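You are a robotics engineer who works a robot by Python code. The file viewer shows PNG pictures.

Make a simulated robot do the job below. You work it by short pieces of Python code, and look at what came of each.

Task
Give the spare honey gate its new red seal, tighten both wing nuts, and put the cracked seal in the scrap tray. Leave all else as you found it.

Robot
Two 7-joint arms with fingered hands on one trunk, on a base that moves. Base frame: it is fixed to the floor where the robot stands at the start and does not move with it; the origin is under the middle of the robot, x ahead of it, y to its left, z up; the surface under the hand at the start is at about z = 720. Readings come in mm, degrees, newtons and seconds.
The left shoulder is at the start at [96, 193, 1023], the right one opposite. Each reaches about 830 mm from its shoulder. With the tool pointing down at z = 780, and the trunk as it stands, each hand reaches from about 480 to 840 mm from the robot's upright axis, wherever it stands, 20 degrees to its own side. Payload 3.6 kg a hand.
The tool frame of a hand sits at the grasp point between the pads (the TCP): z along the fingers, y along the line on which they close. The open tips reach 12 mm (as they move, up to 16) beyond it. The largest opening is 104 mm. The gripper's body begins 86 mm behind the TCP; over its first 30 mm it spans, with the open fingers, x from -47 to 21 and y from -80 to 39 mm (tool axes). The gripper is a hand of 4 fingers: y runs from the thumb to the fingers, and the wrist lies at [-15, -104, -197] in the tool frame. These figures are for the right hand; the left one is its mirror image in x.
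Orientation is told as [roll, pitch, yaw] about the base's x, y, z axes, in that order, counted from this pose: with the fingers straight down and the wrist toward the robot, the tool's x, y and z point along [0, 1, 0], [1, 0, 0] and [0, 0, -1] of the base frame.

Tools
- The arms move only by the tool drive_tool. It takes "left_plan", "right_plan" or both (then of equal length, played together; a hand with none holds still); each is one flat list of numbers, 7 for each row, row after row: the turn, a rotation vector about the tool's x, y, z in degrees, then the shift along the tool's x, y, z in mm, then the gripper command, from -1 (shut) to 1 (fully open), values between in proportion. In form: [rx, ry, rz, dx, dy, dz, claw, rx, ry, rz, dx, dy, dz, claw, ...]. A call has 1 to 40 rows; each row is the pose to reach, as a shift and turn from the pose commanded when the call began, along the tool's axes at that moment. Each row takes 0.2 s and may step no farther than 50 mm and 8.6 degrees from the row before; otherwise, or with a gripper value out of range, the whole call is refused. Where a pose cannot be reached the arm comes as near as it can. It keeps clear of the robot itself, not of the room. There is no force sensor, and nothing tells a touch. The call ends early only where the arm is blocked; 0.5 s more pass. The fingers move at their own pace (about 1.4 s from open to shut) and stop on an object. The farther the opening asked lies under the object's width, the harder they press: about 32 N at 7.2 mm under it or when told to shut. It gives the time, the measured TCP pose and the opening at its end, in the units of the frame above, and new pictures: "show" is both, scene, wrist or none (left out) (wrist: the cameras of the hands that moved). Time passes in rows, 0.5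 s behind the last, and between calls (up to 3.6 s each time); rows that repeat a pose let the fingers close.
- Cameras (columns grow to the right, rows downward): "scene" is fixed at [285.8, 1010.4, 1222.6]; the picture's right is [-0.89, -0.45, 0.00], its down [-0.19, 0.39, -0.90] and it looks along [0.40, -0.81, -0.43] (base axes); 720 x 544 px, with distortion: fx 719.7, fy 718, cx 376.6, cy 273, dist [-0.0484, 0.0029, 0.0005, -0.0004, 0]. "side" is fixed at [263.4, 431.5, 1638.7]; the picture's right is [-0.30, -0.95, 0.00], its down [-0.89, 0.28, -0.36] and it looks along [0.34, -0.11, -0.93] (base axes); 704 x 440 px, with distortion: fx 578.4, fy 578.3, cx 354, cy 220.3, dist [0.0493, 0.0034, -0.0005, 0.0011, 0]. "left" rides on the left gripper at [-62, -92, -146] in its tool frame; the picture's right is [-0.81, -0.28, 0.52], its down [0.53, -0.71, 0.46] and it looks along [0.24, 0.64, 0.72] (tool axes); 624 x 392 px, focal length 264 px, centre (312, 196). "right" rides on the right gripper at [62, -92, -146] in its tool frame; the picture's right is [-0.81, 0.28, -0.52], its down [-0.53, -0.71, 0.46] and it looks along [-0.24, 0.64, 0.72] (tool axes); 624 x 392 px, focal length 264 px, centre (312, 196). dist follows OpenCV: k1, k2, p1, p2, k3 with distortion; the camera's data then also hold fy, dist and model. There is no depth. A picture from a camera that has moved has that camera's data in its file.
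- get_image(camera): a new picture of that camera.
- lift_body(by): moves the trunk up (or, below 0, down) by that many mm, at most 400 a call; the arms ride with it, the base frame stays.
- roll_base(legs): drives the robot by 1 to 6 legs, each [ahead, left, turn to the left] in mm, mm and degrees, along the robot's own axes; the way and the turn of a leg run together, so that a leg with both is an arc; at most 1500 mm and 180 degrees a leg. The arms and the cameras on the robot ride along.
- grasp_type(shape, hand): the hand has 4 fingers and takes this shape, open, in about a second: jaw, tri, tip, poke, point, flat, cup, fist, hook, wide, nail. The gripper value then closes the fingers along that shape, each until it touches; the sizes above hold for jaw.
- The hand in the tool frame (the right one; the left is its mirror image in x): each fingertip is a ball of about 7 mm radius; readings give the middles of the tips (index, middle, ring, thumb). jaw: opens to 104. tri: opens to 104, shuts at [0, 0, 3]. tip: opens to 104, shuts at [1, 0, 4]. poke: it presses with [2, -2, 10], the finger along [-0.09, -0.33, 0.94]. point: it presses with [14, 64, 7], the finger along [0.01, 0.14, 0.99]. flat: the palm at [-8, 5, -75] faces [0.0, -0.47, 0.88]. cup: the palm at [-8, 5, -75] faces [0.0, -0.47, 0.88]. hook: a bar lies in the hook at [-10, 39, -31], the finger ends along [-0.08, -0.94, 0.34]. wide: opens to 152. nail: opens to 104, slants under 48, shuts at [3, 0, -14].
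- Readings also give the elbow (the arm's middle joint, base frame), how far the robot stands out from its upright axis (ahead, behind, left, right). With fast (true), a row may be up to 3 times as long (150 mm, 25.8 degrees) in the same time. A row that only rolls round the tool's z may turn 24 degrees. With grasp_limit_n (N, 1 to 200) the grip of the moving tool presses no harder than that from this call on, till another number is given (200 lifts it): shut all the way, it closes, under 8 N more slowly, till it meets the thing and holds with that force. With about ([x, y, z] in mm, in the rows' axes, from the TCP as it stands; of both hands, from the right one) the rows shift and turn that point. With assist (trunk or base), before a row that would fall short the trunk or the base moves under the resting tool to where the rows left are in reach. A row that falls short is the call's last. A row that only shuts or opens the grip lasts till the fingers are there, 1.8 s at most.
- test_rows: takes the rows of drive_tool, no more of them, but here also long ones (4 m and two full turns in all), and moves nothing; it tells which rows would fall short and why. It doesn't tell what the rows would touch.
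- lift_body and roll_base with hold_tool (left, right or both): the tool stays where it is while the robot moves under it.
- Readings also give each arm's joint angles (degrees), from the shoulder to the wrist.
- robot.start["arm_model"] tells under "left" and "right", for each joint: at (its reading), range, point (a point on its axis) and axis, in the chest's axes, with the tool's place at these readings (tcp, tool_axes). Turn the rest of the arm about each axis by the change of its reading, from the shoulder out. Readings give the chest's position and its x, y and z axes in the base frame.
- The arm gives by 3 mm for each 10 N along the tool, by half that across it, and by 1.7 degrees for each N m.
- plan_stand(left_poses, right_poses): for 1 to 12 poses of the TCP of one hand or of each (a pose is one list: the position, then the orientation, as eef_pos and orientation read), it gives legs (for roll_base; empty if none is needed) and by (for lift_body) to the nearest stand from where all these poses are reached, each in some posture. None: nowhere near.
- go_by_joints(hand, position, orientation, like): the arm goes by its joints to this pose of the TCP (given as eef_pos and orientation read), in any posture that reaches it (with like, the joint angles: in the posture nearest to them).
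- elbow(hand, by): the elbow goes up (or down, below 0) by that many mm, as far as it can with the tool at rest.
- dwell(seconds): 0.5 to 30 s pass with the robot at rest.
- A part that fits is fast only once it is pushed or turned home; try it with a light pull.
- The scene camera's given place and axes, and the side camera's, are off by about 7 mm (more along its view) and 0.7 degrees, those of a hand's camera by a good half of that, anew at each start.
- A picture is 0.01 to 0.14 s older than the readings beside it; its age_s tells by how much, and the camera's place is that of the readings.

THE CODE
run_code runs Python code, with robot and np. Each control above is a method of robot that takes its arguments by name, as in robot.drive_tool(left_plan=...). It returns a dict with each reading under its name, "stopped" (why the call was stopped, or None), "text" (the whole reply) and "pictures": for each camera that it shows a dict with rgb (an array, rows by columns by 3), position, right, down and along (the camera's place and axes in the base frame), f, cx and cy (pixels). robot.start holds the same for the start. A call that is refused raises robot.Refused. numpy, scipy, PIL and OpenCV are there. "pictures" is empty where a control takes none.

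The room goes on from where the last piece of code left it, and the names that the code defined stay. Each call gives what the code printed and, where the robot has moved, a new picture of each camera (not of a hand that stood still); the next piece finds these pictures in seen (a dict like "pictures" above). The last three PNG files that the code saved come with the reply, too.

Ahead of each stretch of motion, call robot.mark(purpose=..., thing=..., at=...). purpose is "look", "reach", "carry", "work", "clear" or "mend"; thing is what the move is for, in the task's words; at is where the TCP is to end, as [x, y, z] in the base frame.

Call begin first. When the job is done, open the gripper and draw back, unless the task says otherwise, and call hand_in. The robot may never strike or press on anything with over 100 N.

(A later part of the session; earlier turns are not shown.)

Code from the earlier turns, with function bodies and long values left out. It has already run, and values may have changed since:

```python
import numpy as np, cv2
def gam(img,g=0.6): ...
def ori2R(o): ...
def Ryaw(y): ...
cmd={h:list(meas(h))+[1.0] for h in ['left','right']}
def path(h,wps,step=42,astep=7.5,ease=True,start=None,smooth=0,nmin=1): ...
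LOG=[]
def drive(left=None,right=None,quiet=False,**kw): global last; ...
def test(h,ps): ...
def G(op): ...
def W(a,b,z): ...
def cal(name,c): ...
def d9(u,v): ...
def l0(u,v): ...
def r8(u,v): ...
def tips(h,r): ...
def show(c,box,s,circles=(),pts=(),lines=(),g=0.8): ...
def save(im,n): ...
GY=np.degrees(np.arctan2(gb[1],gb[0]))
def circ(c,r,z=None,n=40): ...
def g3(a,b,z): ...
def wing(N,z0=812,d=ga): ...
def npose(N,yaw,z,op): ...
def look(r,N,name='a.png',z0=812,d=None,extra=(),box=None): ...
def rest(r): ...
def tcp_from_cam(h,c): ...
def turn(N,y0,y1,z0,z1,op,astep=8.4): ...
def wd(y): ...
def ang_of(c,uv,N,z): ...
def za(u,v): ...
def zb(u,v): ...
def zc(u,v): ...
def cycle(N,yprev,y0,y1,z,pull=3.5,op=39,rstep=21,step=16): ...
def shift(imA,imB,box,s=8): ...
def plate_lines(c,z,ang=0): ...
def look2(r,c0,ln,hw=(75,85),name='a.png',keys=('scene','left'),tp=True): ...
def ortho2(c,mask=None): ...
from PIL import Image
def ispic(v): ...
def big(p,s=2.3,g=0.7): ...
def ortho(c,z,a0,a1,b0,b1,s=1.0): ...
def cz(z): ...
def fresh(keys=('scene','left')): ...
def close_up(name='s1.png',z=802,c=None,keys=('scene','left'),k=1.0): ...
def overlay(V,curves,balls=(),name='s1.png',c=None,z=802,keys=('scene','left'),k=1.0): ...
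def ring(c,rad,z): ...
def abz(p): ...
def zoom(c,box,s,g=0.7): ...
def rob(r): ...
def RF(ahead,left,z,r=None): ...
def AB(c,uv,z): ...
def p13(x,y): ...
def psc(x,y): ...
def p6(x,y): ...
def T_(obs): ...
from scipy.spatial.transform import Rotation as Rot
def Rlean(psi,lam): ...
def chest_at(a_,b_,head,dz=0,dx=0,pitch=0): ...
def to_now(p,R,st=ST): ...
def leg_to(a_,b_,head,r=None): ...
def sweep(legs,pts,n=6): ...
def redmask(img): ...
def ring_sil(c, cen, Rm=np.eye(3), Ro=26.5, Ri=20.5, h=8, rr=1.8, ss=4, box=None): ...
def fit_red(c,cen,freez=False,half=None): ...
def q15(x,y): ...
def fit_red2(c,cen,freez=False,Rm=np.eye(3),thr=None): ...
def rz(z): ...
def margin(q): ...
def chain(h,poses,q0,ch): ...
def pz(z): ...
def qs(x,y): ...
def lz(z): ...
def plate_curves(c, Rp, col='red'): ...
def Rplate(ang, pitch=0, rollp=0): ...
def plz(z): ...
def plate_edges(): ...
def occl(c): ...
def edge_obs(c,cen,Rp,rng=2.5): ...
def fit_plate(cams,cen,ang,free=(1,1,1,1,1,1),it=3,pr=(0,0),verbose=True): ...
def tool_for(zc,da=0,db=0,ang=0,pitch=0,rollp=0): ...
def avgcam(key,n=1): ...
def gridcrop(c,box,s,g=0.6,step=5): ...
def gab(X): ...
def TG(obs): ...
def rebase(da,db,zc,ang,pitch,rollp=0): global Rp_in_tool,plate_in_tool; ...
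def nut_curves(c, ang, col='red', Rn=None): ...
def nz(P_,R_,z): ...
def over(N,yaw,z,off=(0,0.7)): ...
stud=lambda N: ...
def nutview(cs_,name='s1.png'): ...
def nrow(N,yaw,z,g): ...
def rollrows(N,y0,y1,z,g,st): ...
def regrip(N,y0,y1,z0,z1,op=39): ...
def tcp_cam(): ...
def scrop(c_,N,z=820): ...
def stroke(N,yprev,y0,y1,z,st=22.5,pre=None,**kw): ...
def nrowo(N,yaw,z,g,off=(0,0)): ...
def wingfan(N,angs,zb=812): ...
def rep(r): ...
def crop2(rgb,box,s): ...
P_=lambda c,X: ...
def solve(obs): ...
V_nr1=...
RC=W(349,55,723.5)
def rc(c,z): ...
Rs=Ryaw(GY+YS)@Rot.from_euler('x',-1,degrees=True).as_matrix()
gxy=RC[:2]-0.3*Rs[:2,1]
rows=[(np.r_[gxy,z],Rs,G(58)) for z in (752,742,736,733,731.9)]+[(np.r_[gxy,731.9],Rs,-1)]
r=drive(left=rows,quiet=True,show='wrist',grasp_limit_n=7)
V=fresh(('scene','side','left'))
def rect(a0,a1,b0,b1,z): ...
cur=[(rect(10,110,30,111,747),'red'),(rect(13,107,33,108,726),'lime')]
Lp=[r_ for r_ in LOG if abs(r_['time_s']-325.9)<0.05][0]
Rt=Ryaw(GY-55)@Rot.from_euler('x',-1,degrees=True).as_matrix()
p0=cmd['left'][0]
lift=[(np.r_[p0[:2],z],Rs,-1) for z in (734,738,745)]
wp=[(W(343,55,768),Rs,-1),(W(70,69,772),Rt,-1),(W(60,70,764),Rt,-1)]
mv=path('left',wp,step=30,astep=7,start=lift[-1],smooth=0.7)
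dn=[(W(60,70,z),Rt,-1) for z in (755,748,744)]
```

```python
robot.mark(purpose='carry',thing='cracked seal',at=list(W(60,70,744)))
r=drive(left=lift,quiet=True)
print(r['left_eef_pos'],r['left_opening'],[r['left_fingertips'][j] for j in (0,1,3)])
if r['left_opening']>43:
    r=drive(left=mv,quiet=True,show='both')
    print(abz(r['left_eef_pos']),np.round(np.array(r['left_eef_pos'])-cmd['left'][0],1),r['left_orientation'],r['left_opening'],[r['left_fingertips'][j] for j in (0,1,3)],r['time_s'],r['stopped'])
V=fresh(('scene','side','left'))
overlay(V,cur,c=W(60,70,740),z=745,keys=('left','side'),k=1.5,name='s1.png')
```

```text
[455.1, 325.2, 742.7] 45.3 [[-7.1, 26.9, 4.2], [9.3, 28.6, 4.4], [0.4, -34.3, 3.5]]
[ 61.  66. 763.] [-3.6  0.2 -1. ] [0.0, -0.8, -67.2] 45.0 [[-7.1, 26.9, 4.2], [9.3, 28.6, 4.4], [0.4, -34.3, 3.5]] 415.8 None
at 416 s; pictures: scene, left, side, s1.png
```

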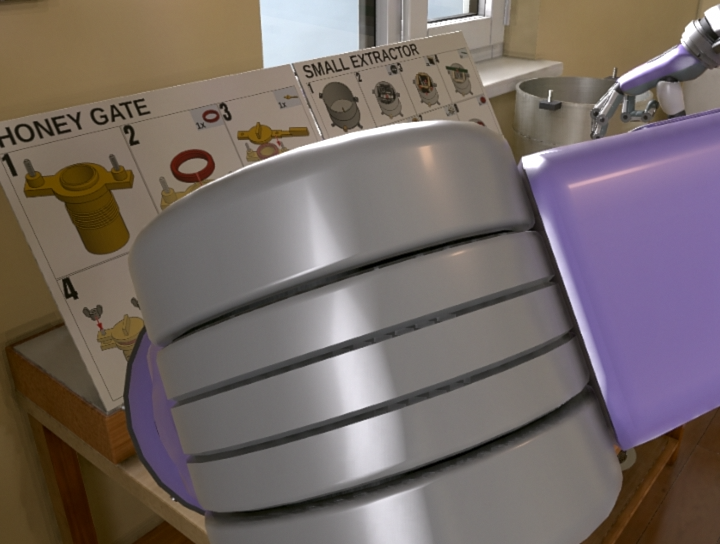

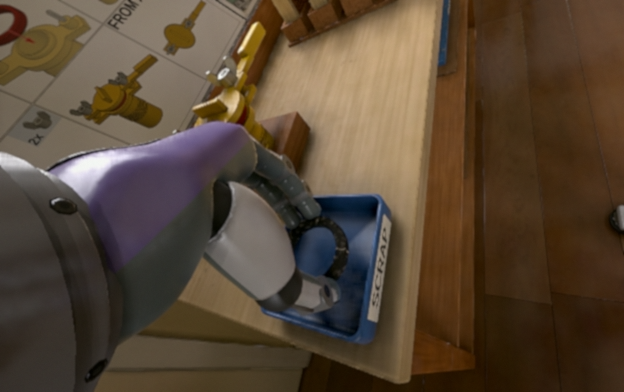

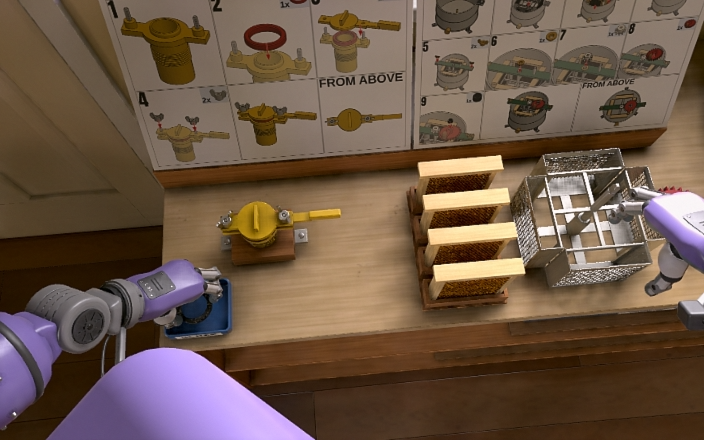

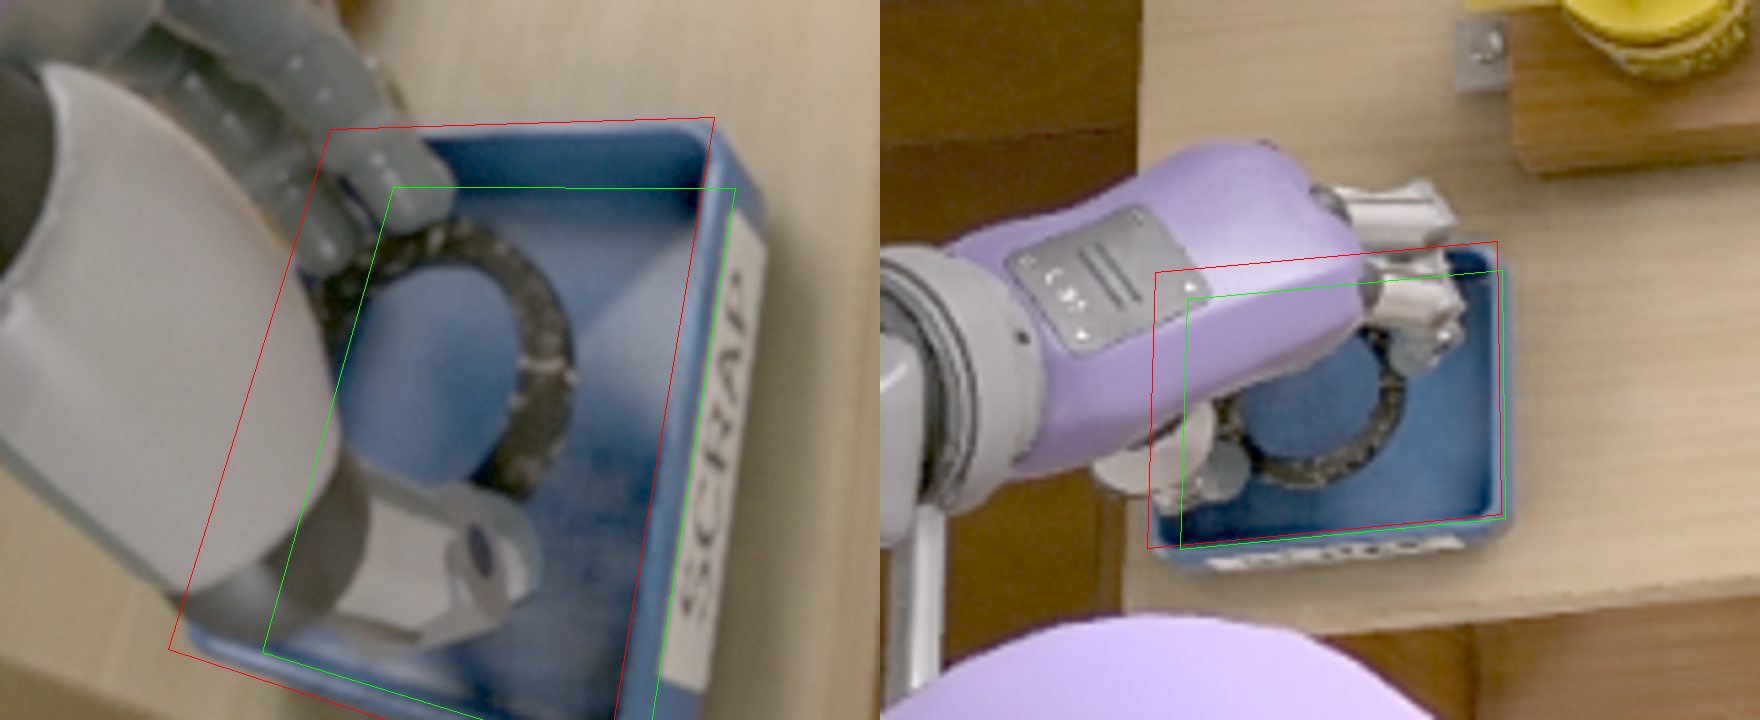

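```python
print(r['left_elbow'],r['left_joint angles'])
cmd['left'][0]=np.array(r['left_eef_pos'],float)
dn=[(W(61,67.5,z),Rt,-1) for z in (754,745,740)]
op=[(W(61,67.5,740),Rt,G(55))]
up=[(W(61,67.5,752),Rt,G(55))]
end=W(150,-10,850); Re=Ryaw(GY-25)
ret=path('left',[(W(63,66,795),Rt,G(60)),(end,Re,G(84))],step=36,astep=7,start=up[-1],smooth=0.6)
print(test('left',dn+op+up+ret))
r=drive(left=dn+op,quiet=True,show='wrist')
print(abz(r['left_eef_pos']),r['left_opening'],r['stopped'])
V=fresh(('side','left'))
overlay(V,cur,c=W(60,70,740),z=735,keys=('left','side'),k=1.5,name='s1.png')
```

```text
[340.0, 879.6, 1124.3] [121.6, 70.0, -127.3, 108.8, 101.8, -20.7, -34.0]
left hand would fall short: row 11, 12 (row 11: joint 4 at its end (1 is at the shoulder); short by 6.0 mm and 1.0 degrees; the last pose is in reach with the trunk moved by 50.0 mm; with assist the robot looks for a place from which the rows are in reach)
[ 63.  68. 741.] 55.7 None
at 418 s; pictures: scene, left, side, s1.png
```

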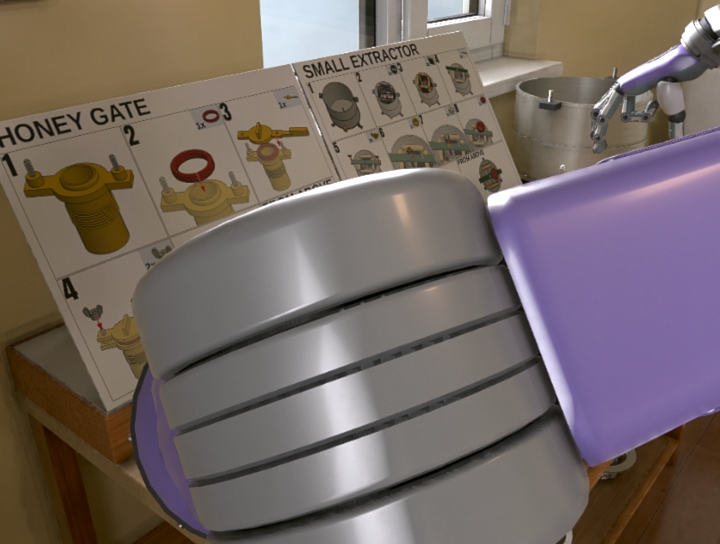

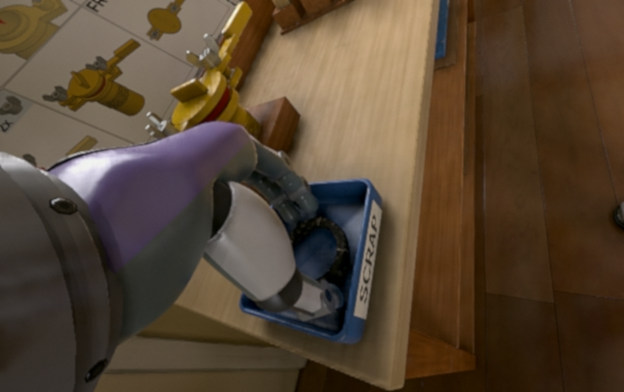

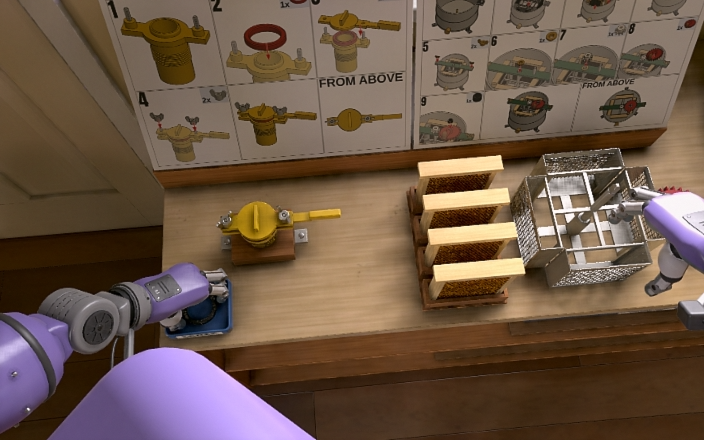

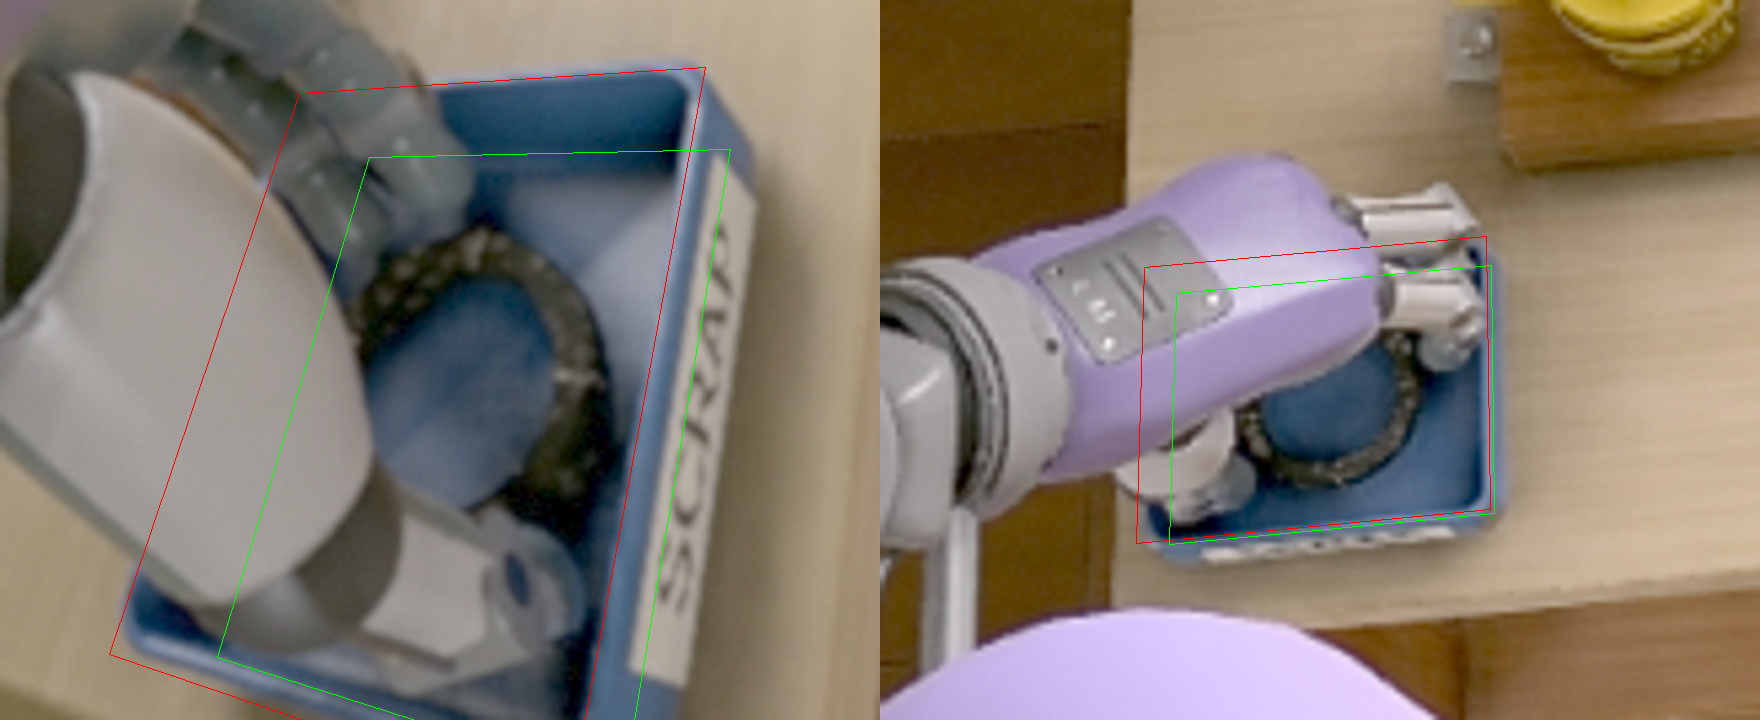

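```python
best=None
for (a_,b_,z_,y_) in [(60,0,870,-55),(50,15,870,-55),(60,30,870,-55),(60,45,860,-55)]:
    end=W(a_,b_,z_); Re=Ryaw(GY+y_)
    ret=path('left',[(W(61,67,795),Rt,G(58)),(end,Re,G(100))],step=36,astep=7,start=up[-1],smooth=0.6)
    t=test('left',up+ret); print(a_,b_,z_,t[:80])
    if t.startswith('every') and best is None: best=(end,ret)
end,ret=best
robot.mark(purpose='clear',thing='cracked seal',at=list(end))
r=drive(left=up+ret,quiet=True,show='both')
print(abz(r['left_eef_pos']),r['left_opening'],r['left_elbow'],r['stopped'],r['time_s'])
V=fresh(('scene','side','left','right'))
Image.fromarray(V['side']['rgb']).resize((1408,880),Image.BICUBIC).save('s1.png')
Image.fromarray(robot.start['pictures']['side']['rgb']).resize((1408,880),Image.BICUBIC).save('s2.png')
Image.fromarray(gam(V['left']['rgb'],0.7)).resize((1248,784),Image.BICUBIC).save('s3.png')
```

```text
60 0 870 every row is in reach
50 15 870 every row is in reach
60 30 870 every row is in reach
60 45 860 every row is in reach
[ 60.   2. 868.] 96.6 [243.3, 927.0, 1132.5] None 419.4
at 419 s; pictures: scene, left, side, s1.png, s2.png, s3.png
```

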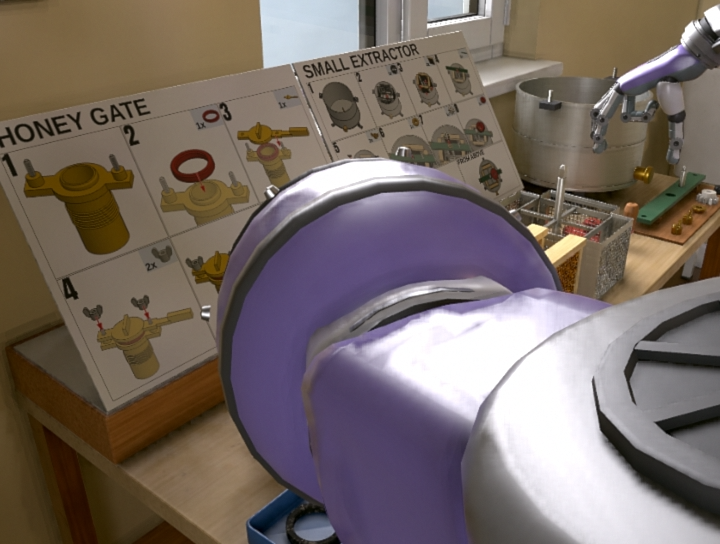

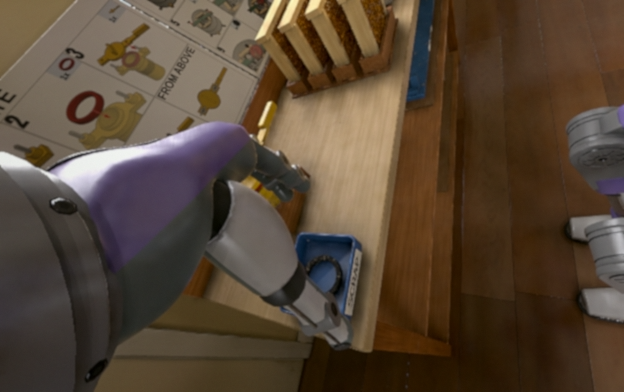

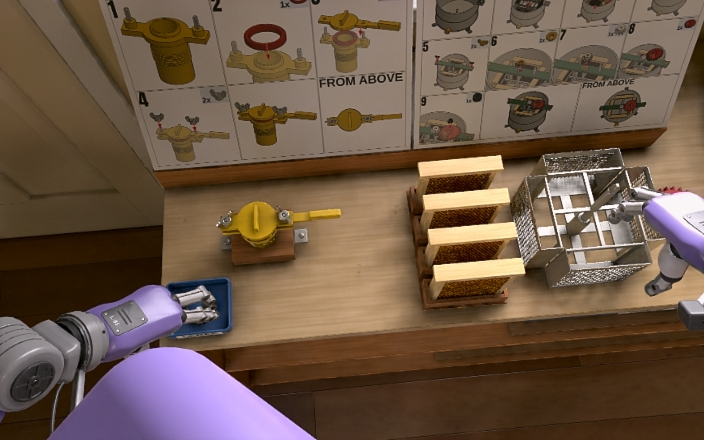

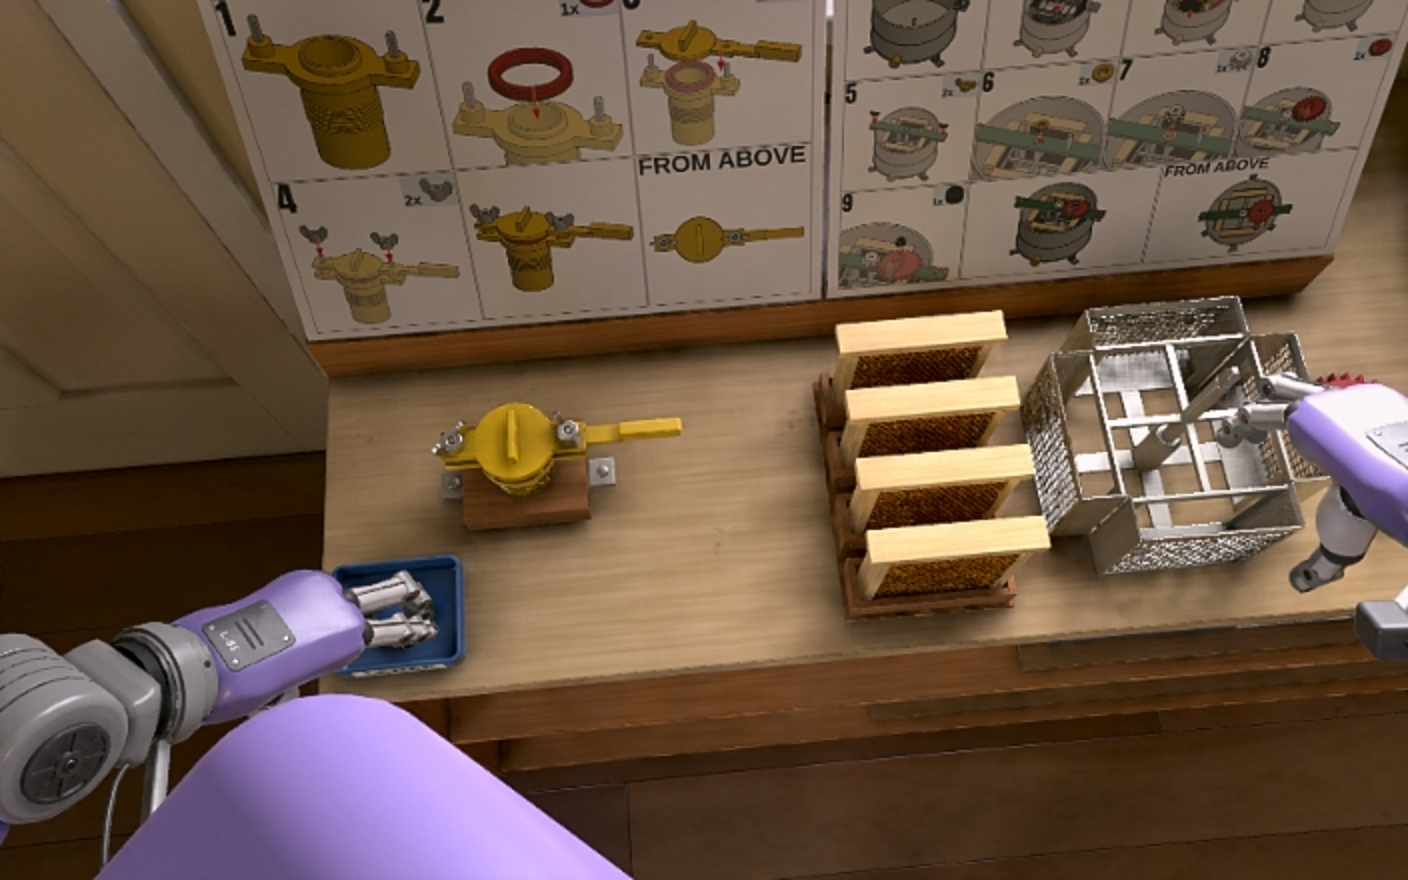

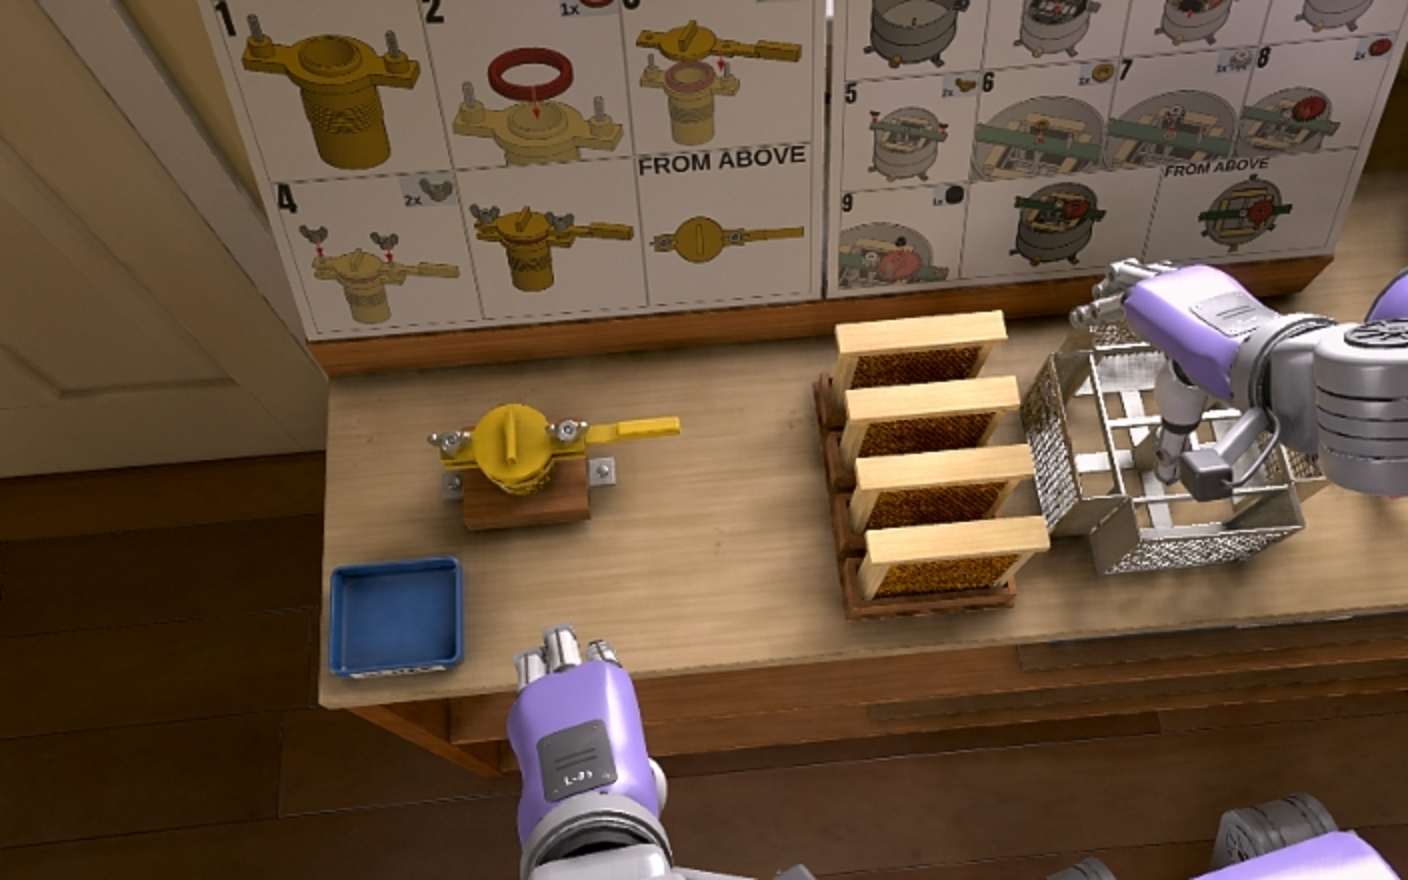

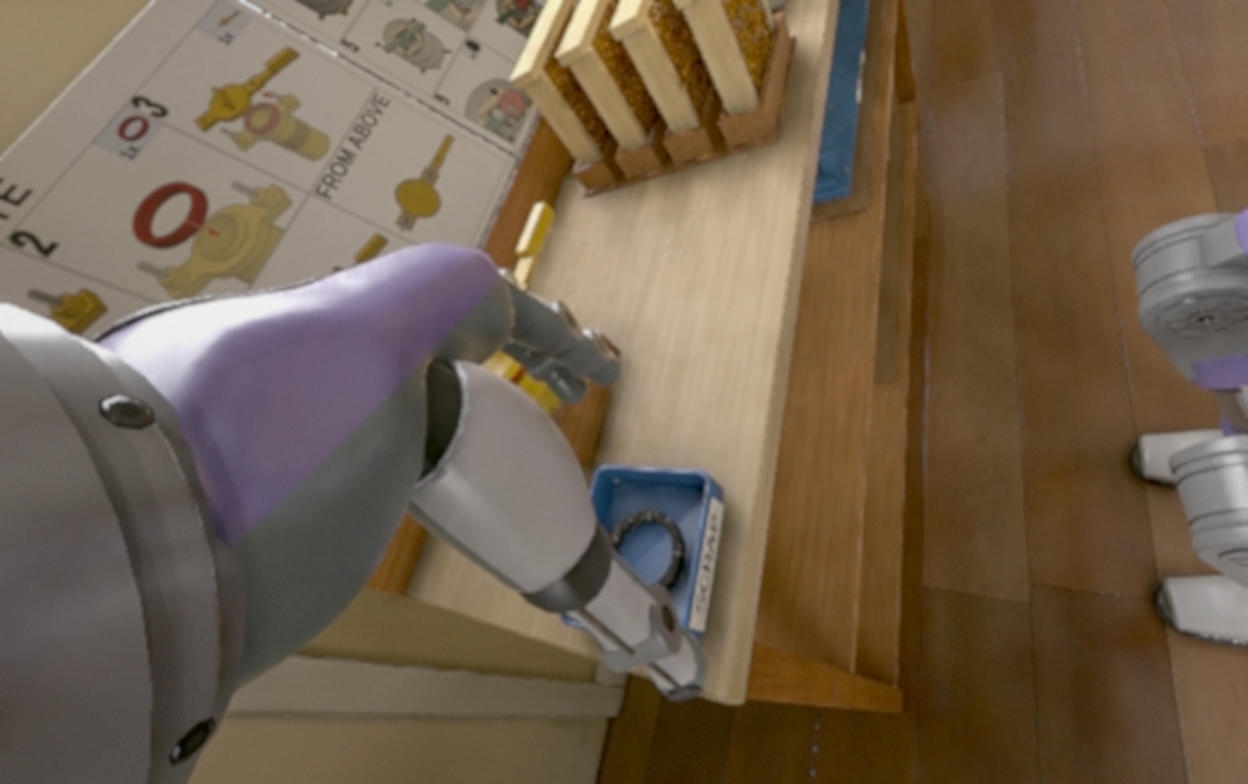

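```python
S0=robot.start['pictures']
Image.fromarray(np.vstack([crop2(S0['side']['rgb'],(205,190,350,270),10),crop2(V['side']['rgb'],(205,190,350,270),10)])).save('s1.png')
Image.fromarray(np.hstack([crop2(S0['scene']['rgb'],(250,300,400,440),6),crop2(V_nr1['scene']['rgb'],(250,300,400,440),6)])).save('s2.png')
Lq=[r_ for r_ in LOG if abs(r_['time_s']-409.9)<0.05][0]
Image.fromarray(np.hstack([crop2(S0['scene']['rgb'],(480,50,720,300),4),crop2(V['scene']['rgb'],(480,50,720,300),4)])).save('s3.png')
```

```text
at 419 s; pictures: s1.png, s2.png, s3.png
```

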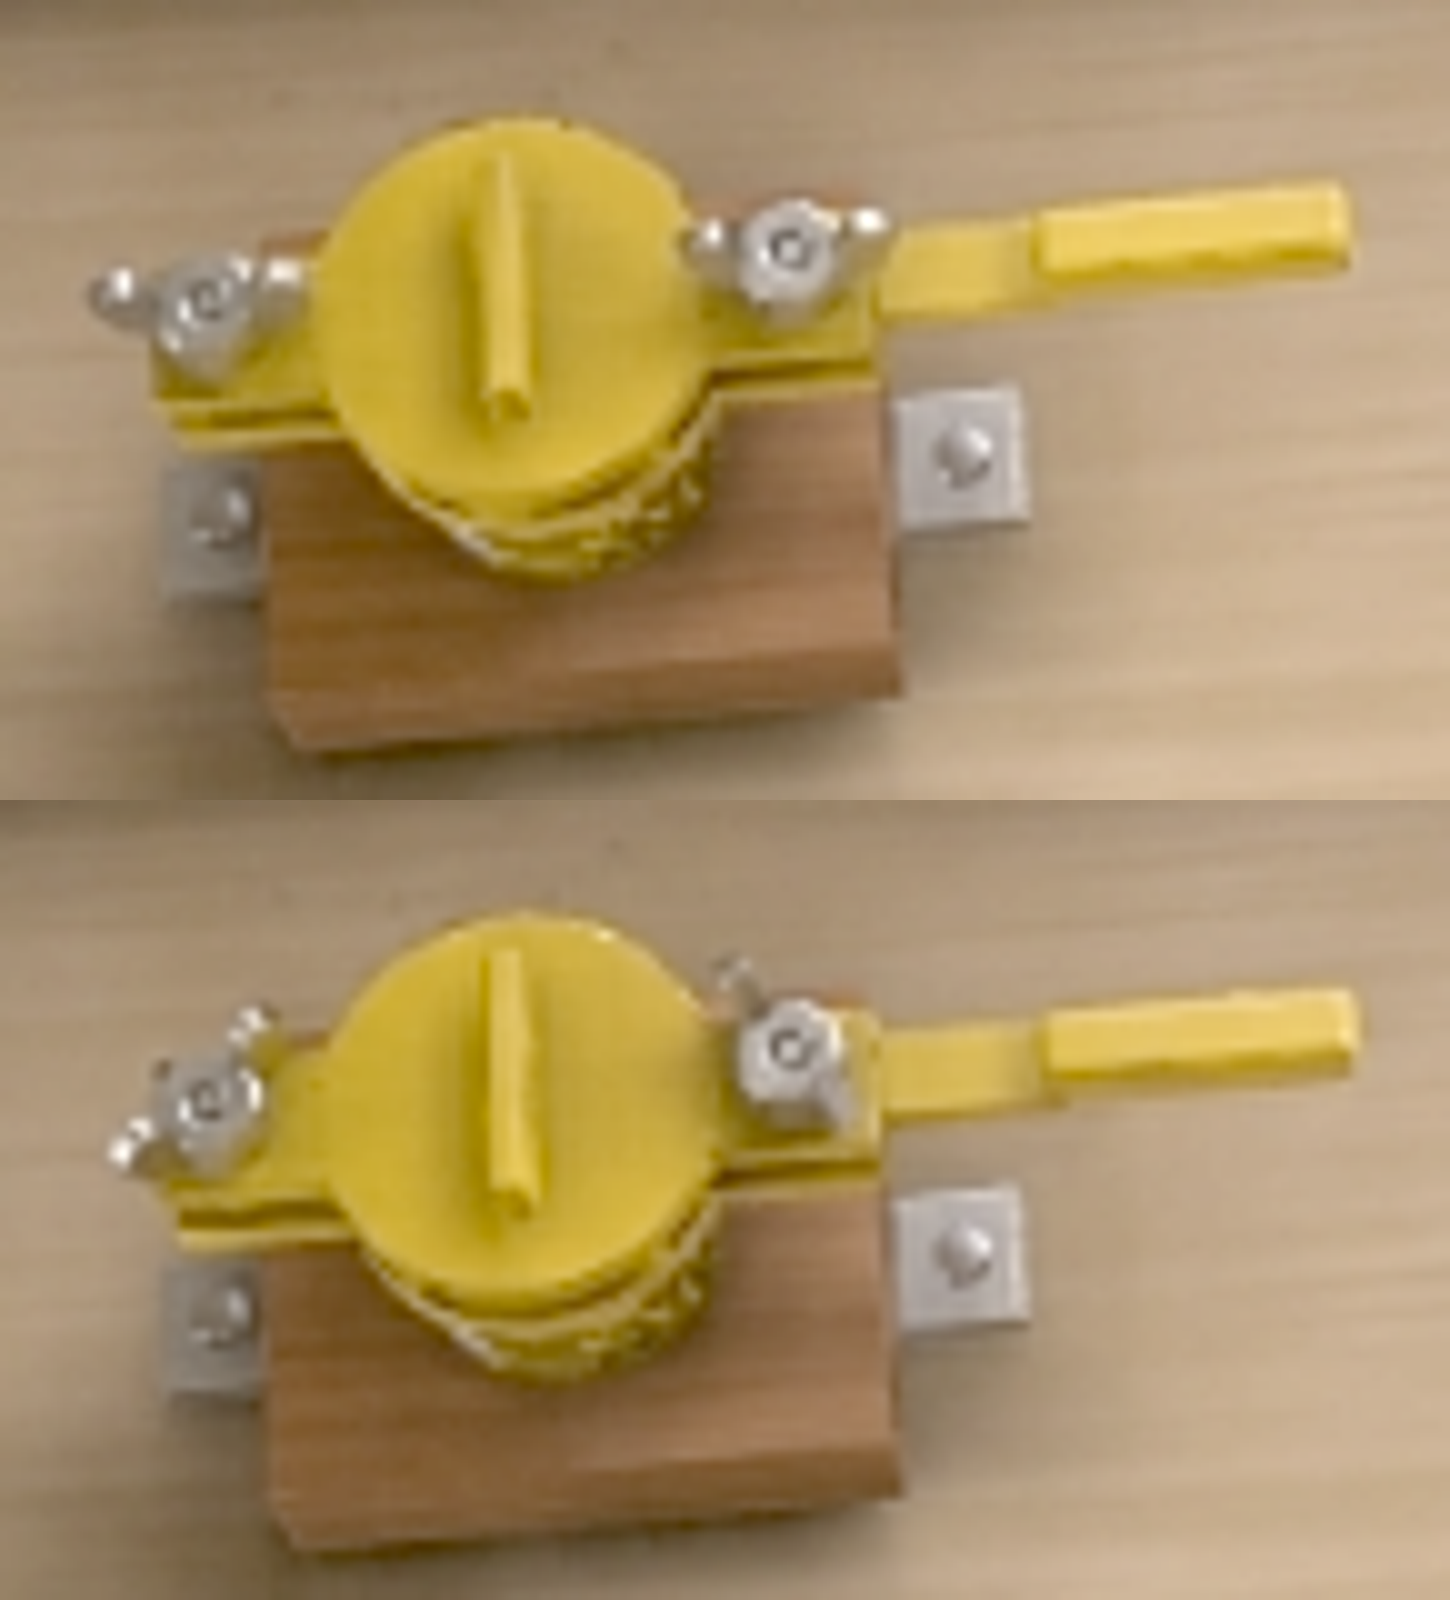

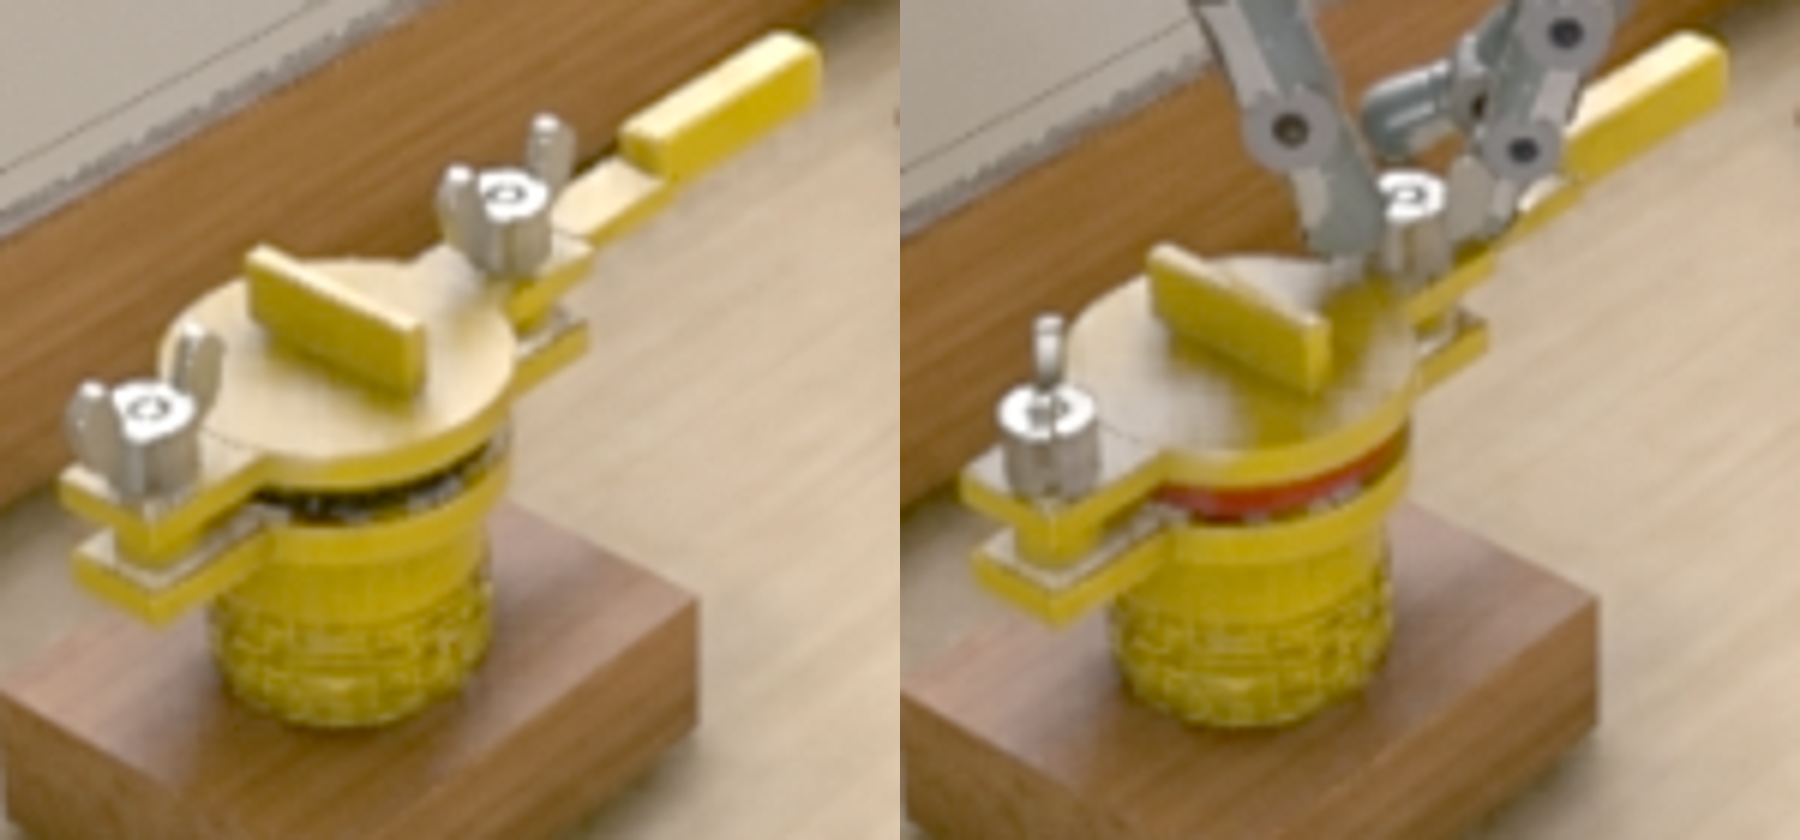

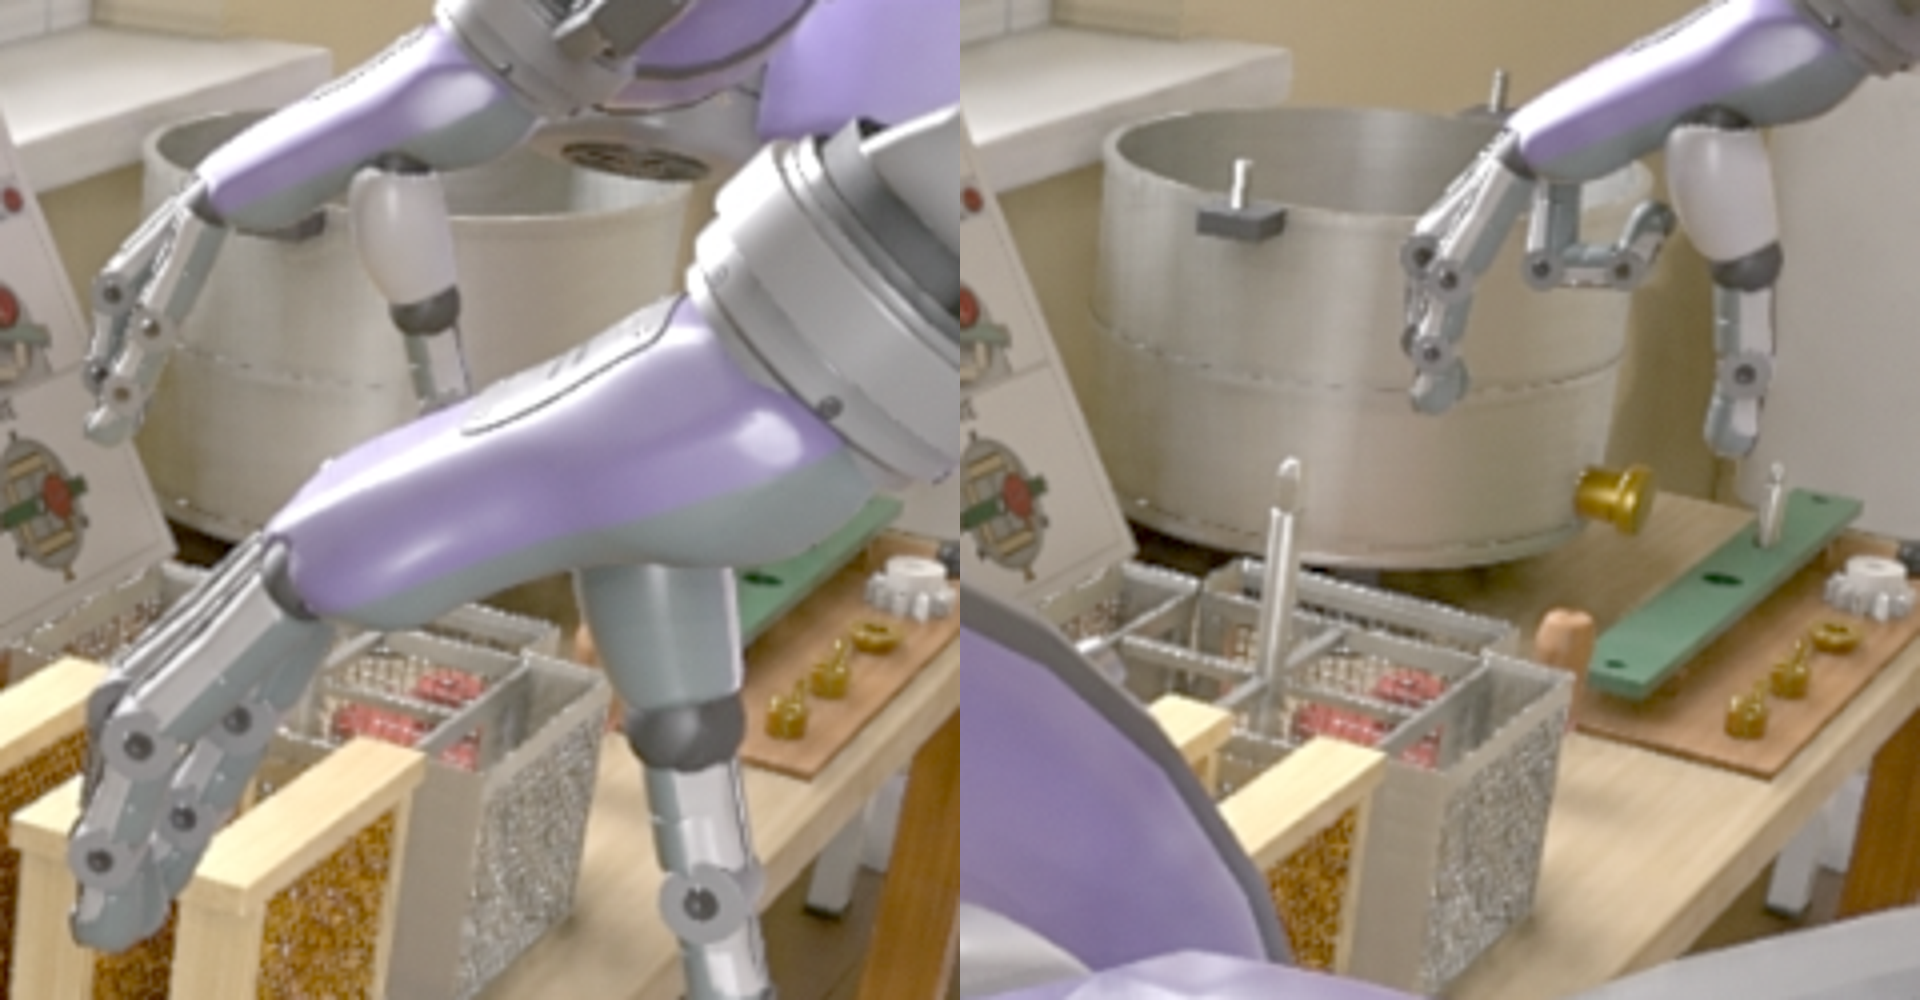

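Request:
hand_in()

```text
Handed in.
```

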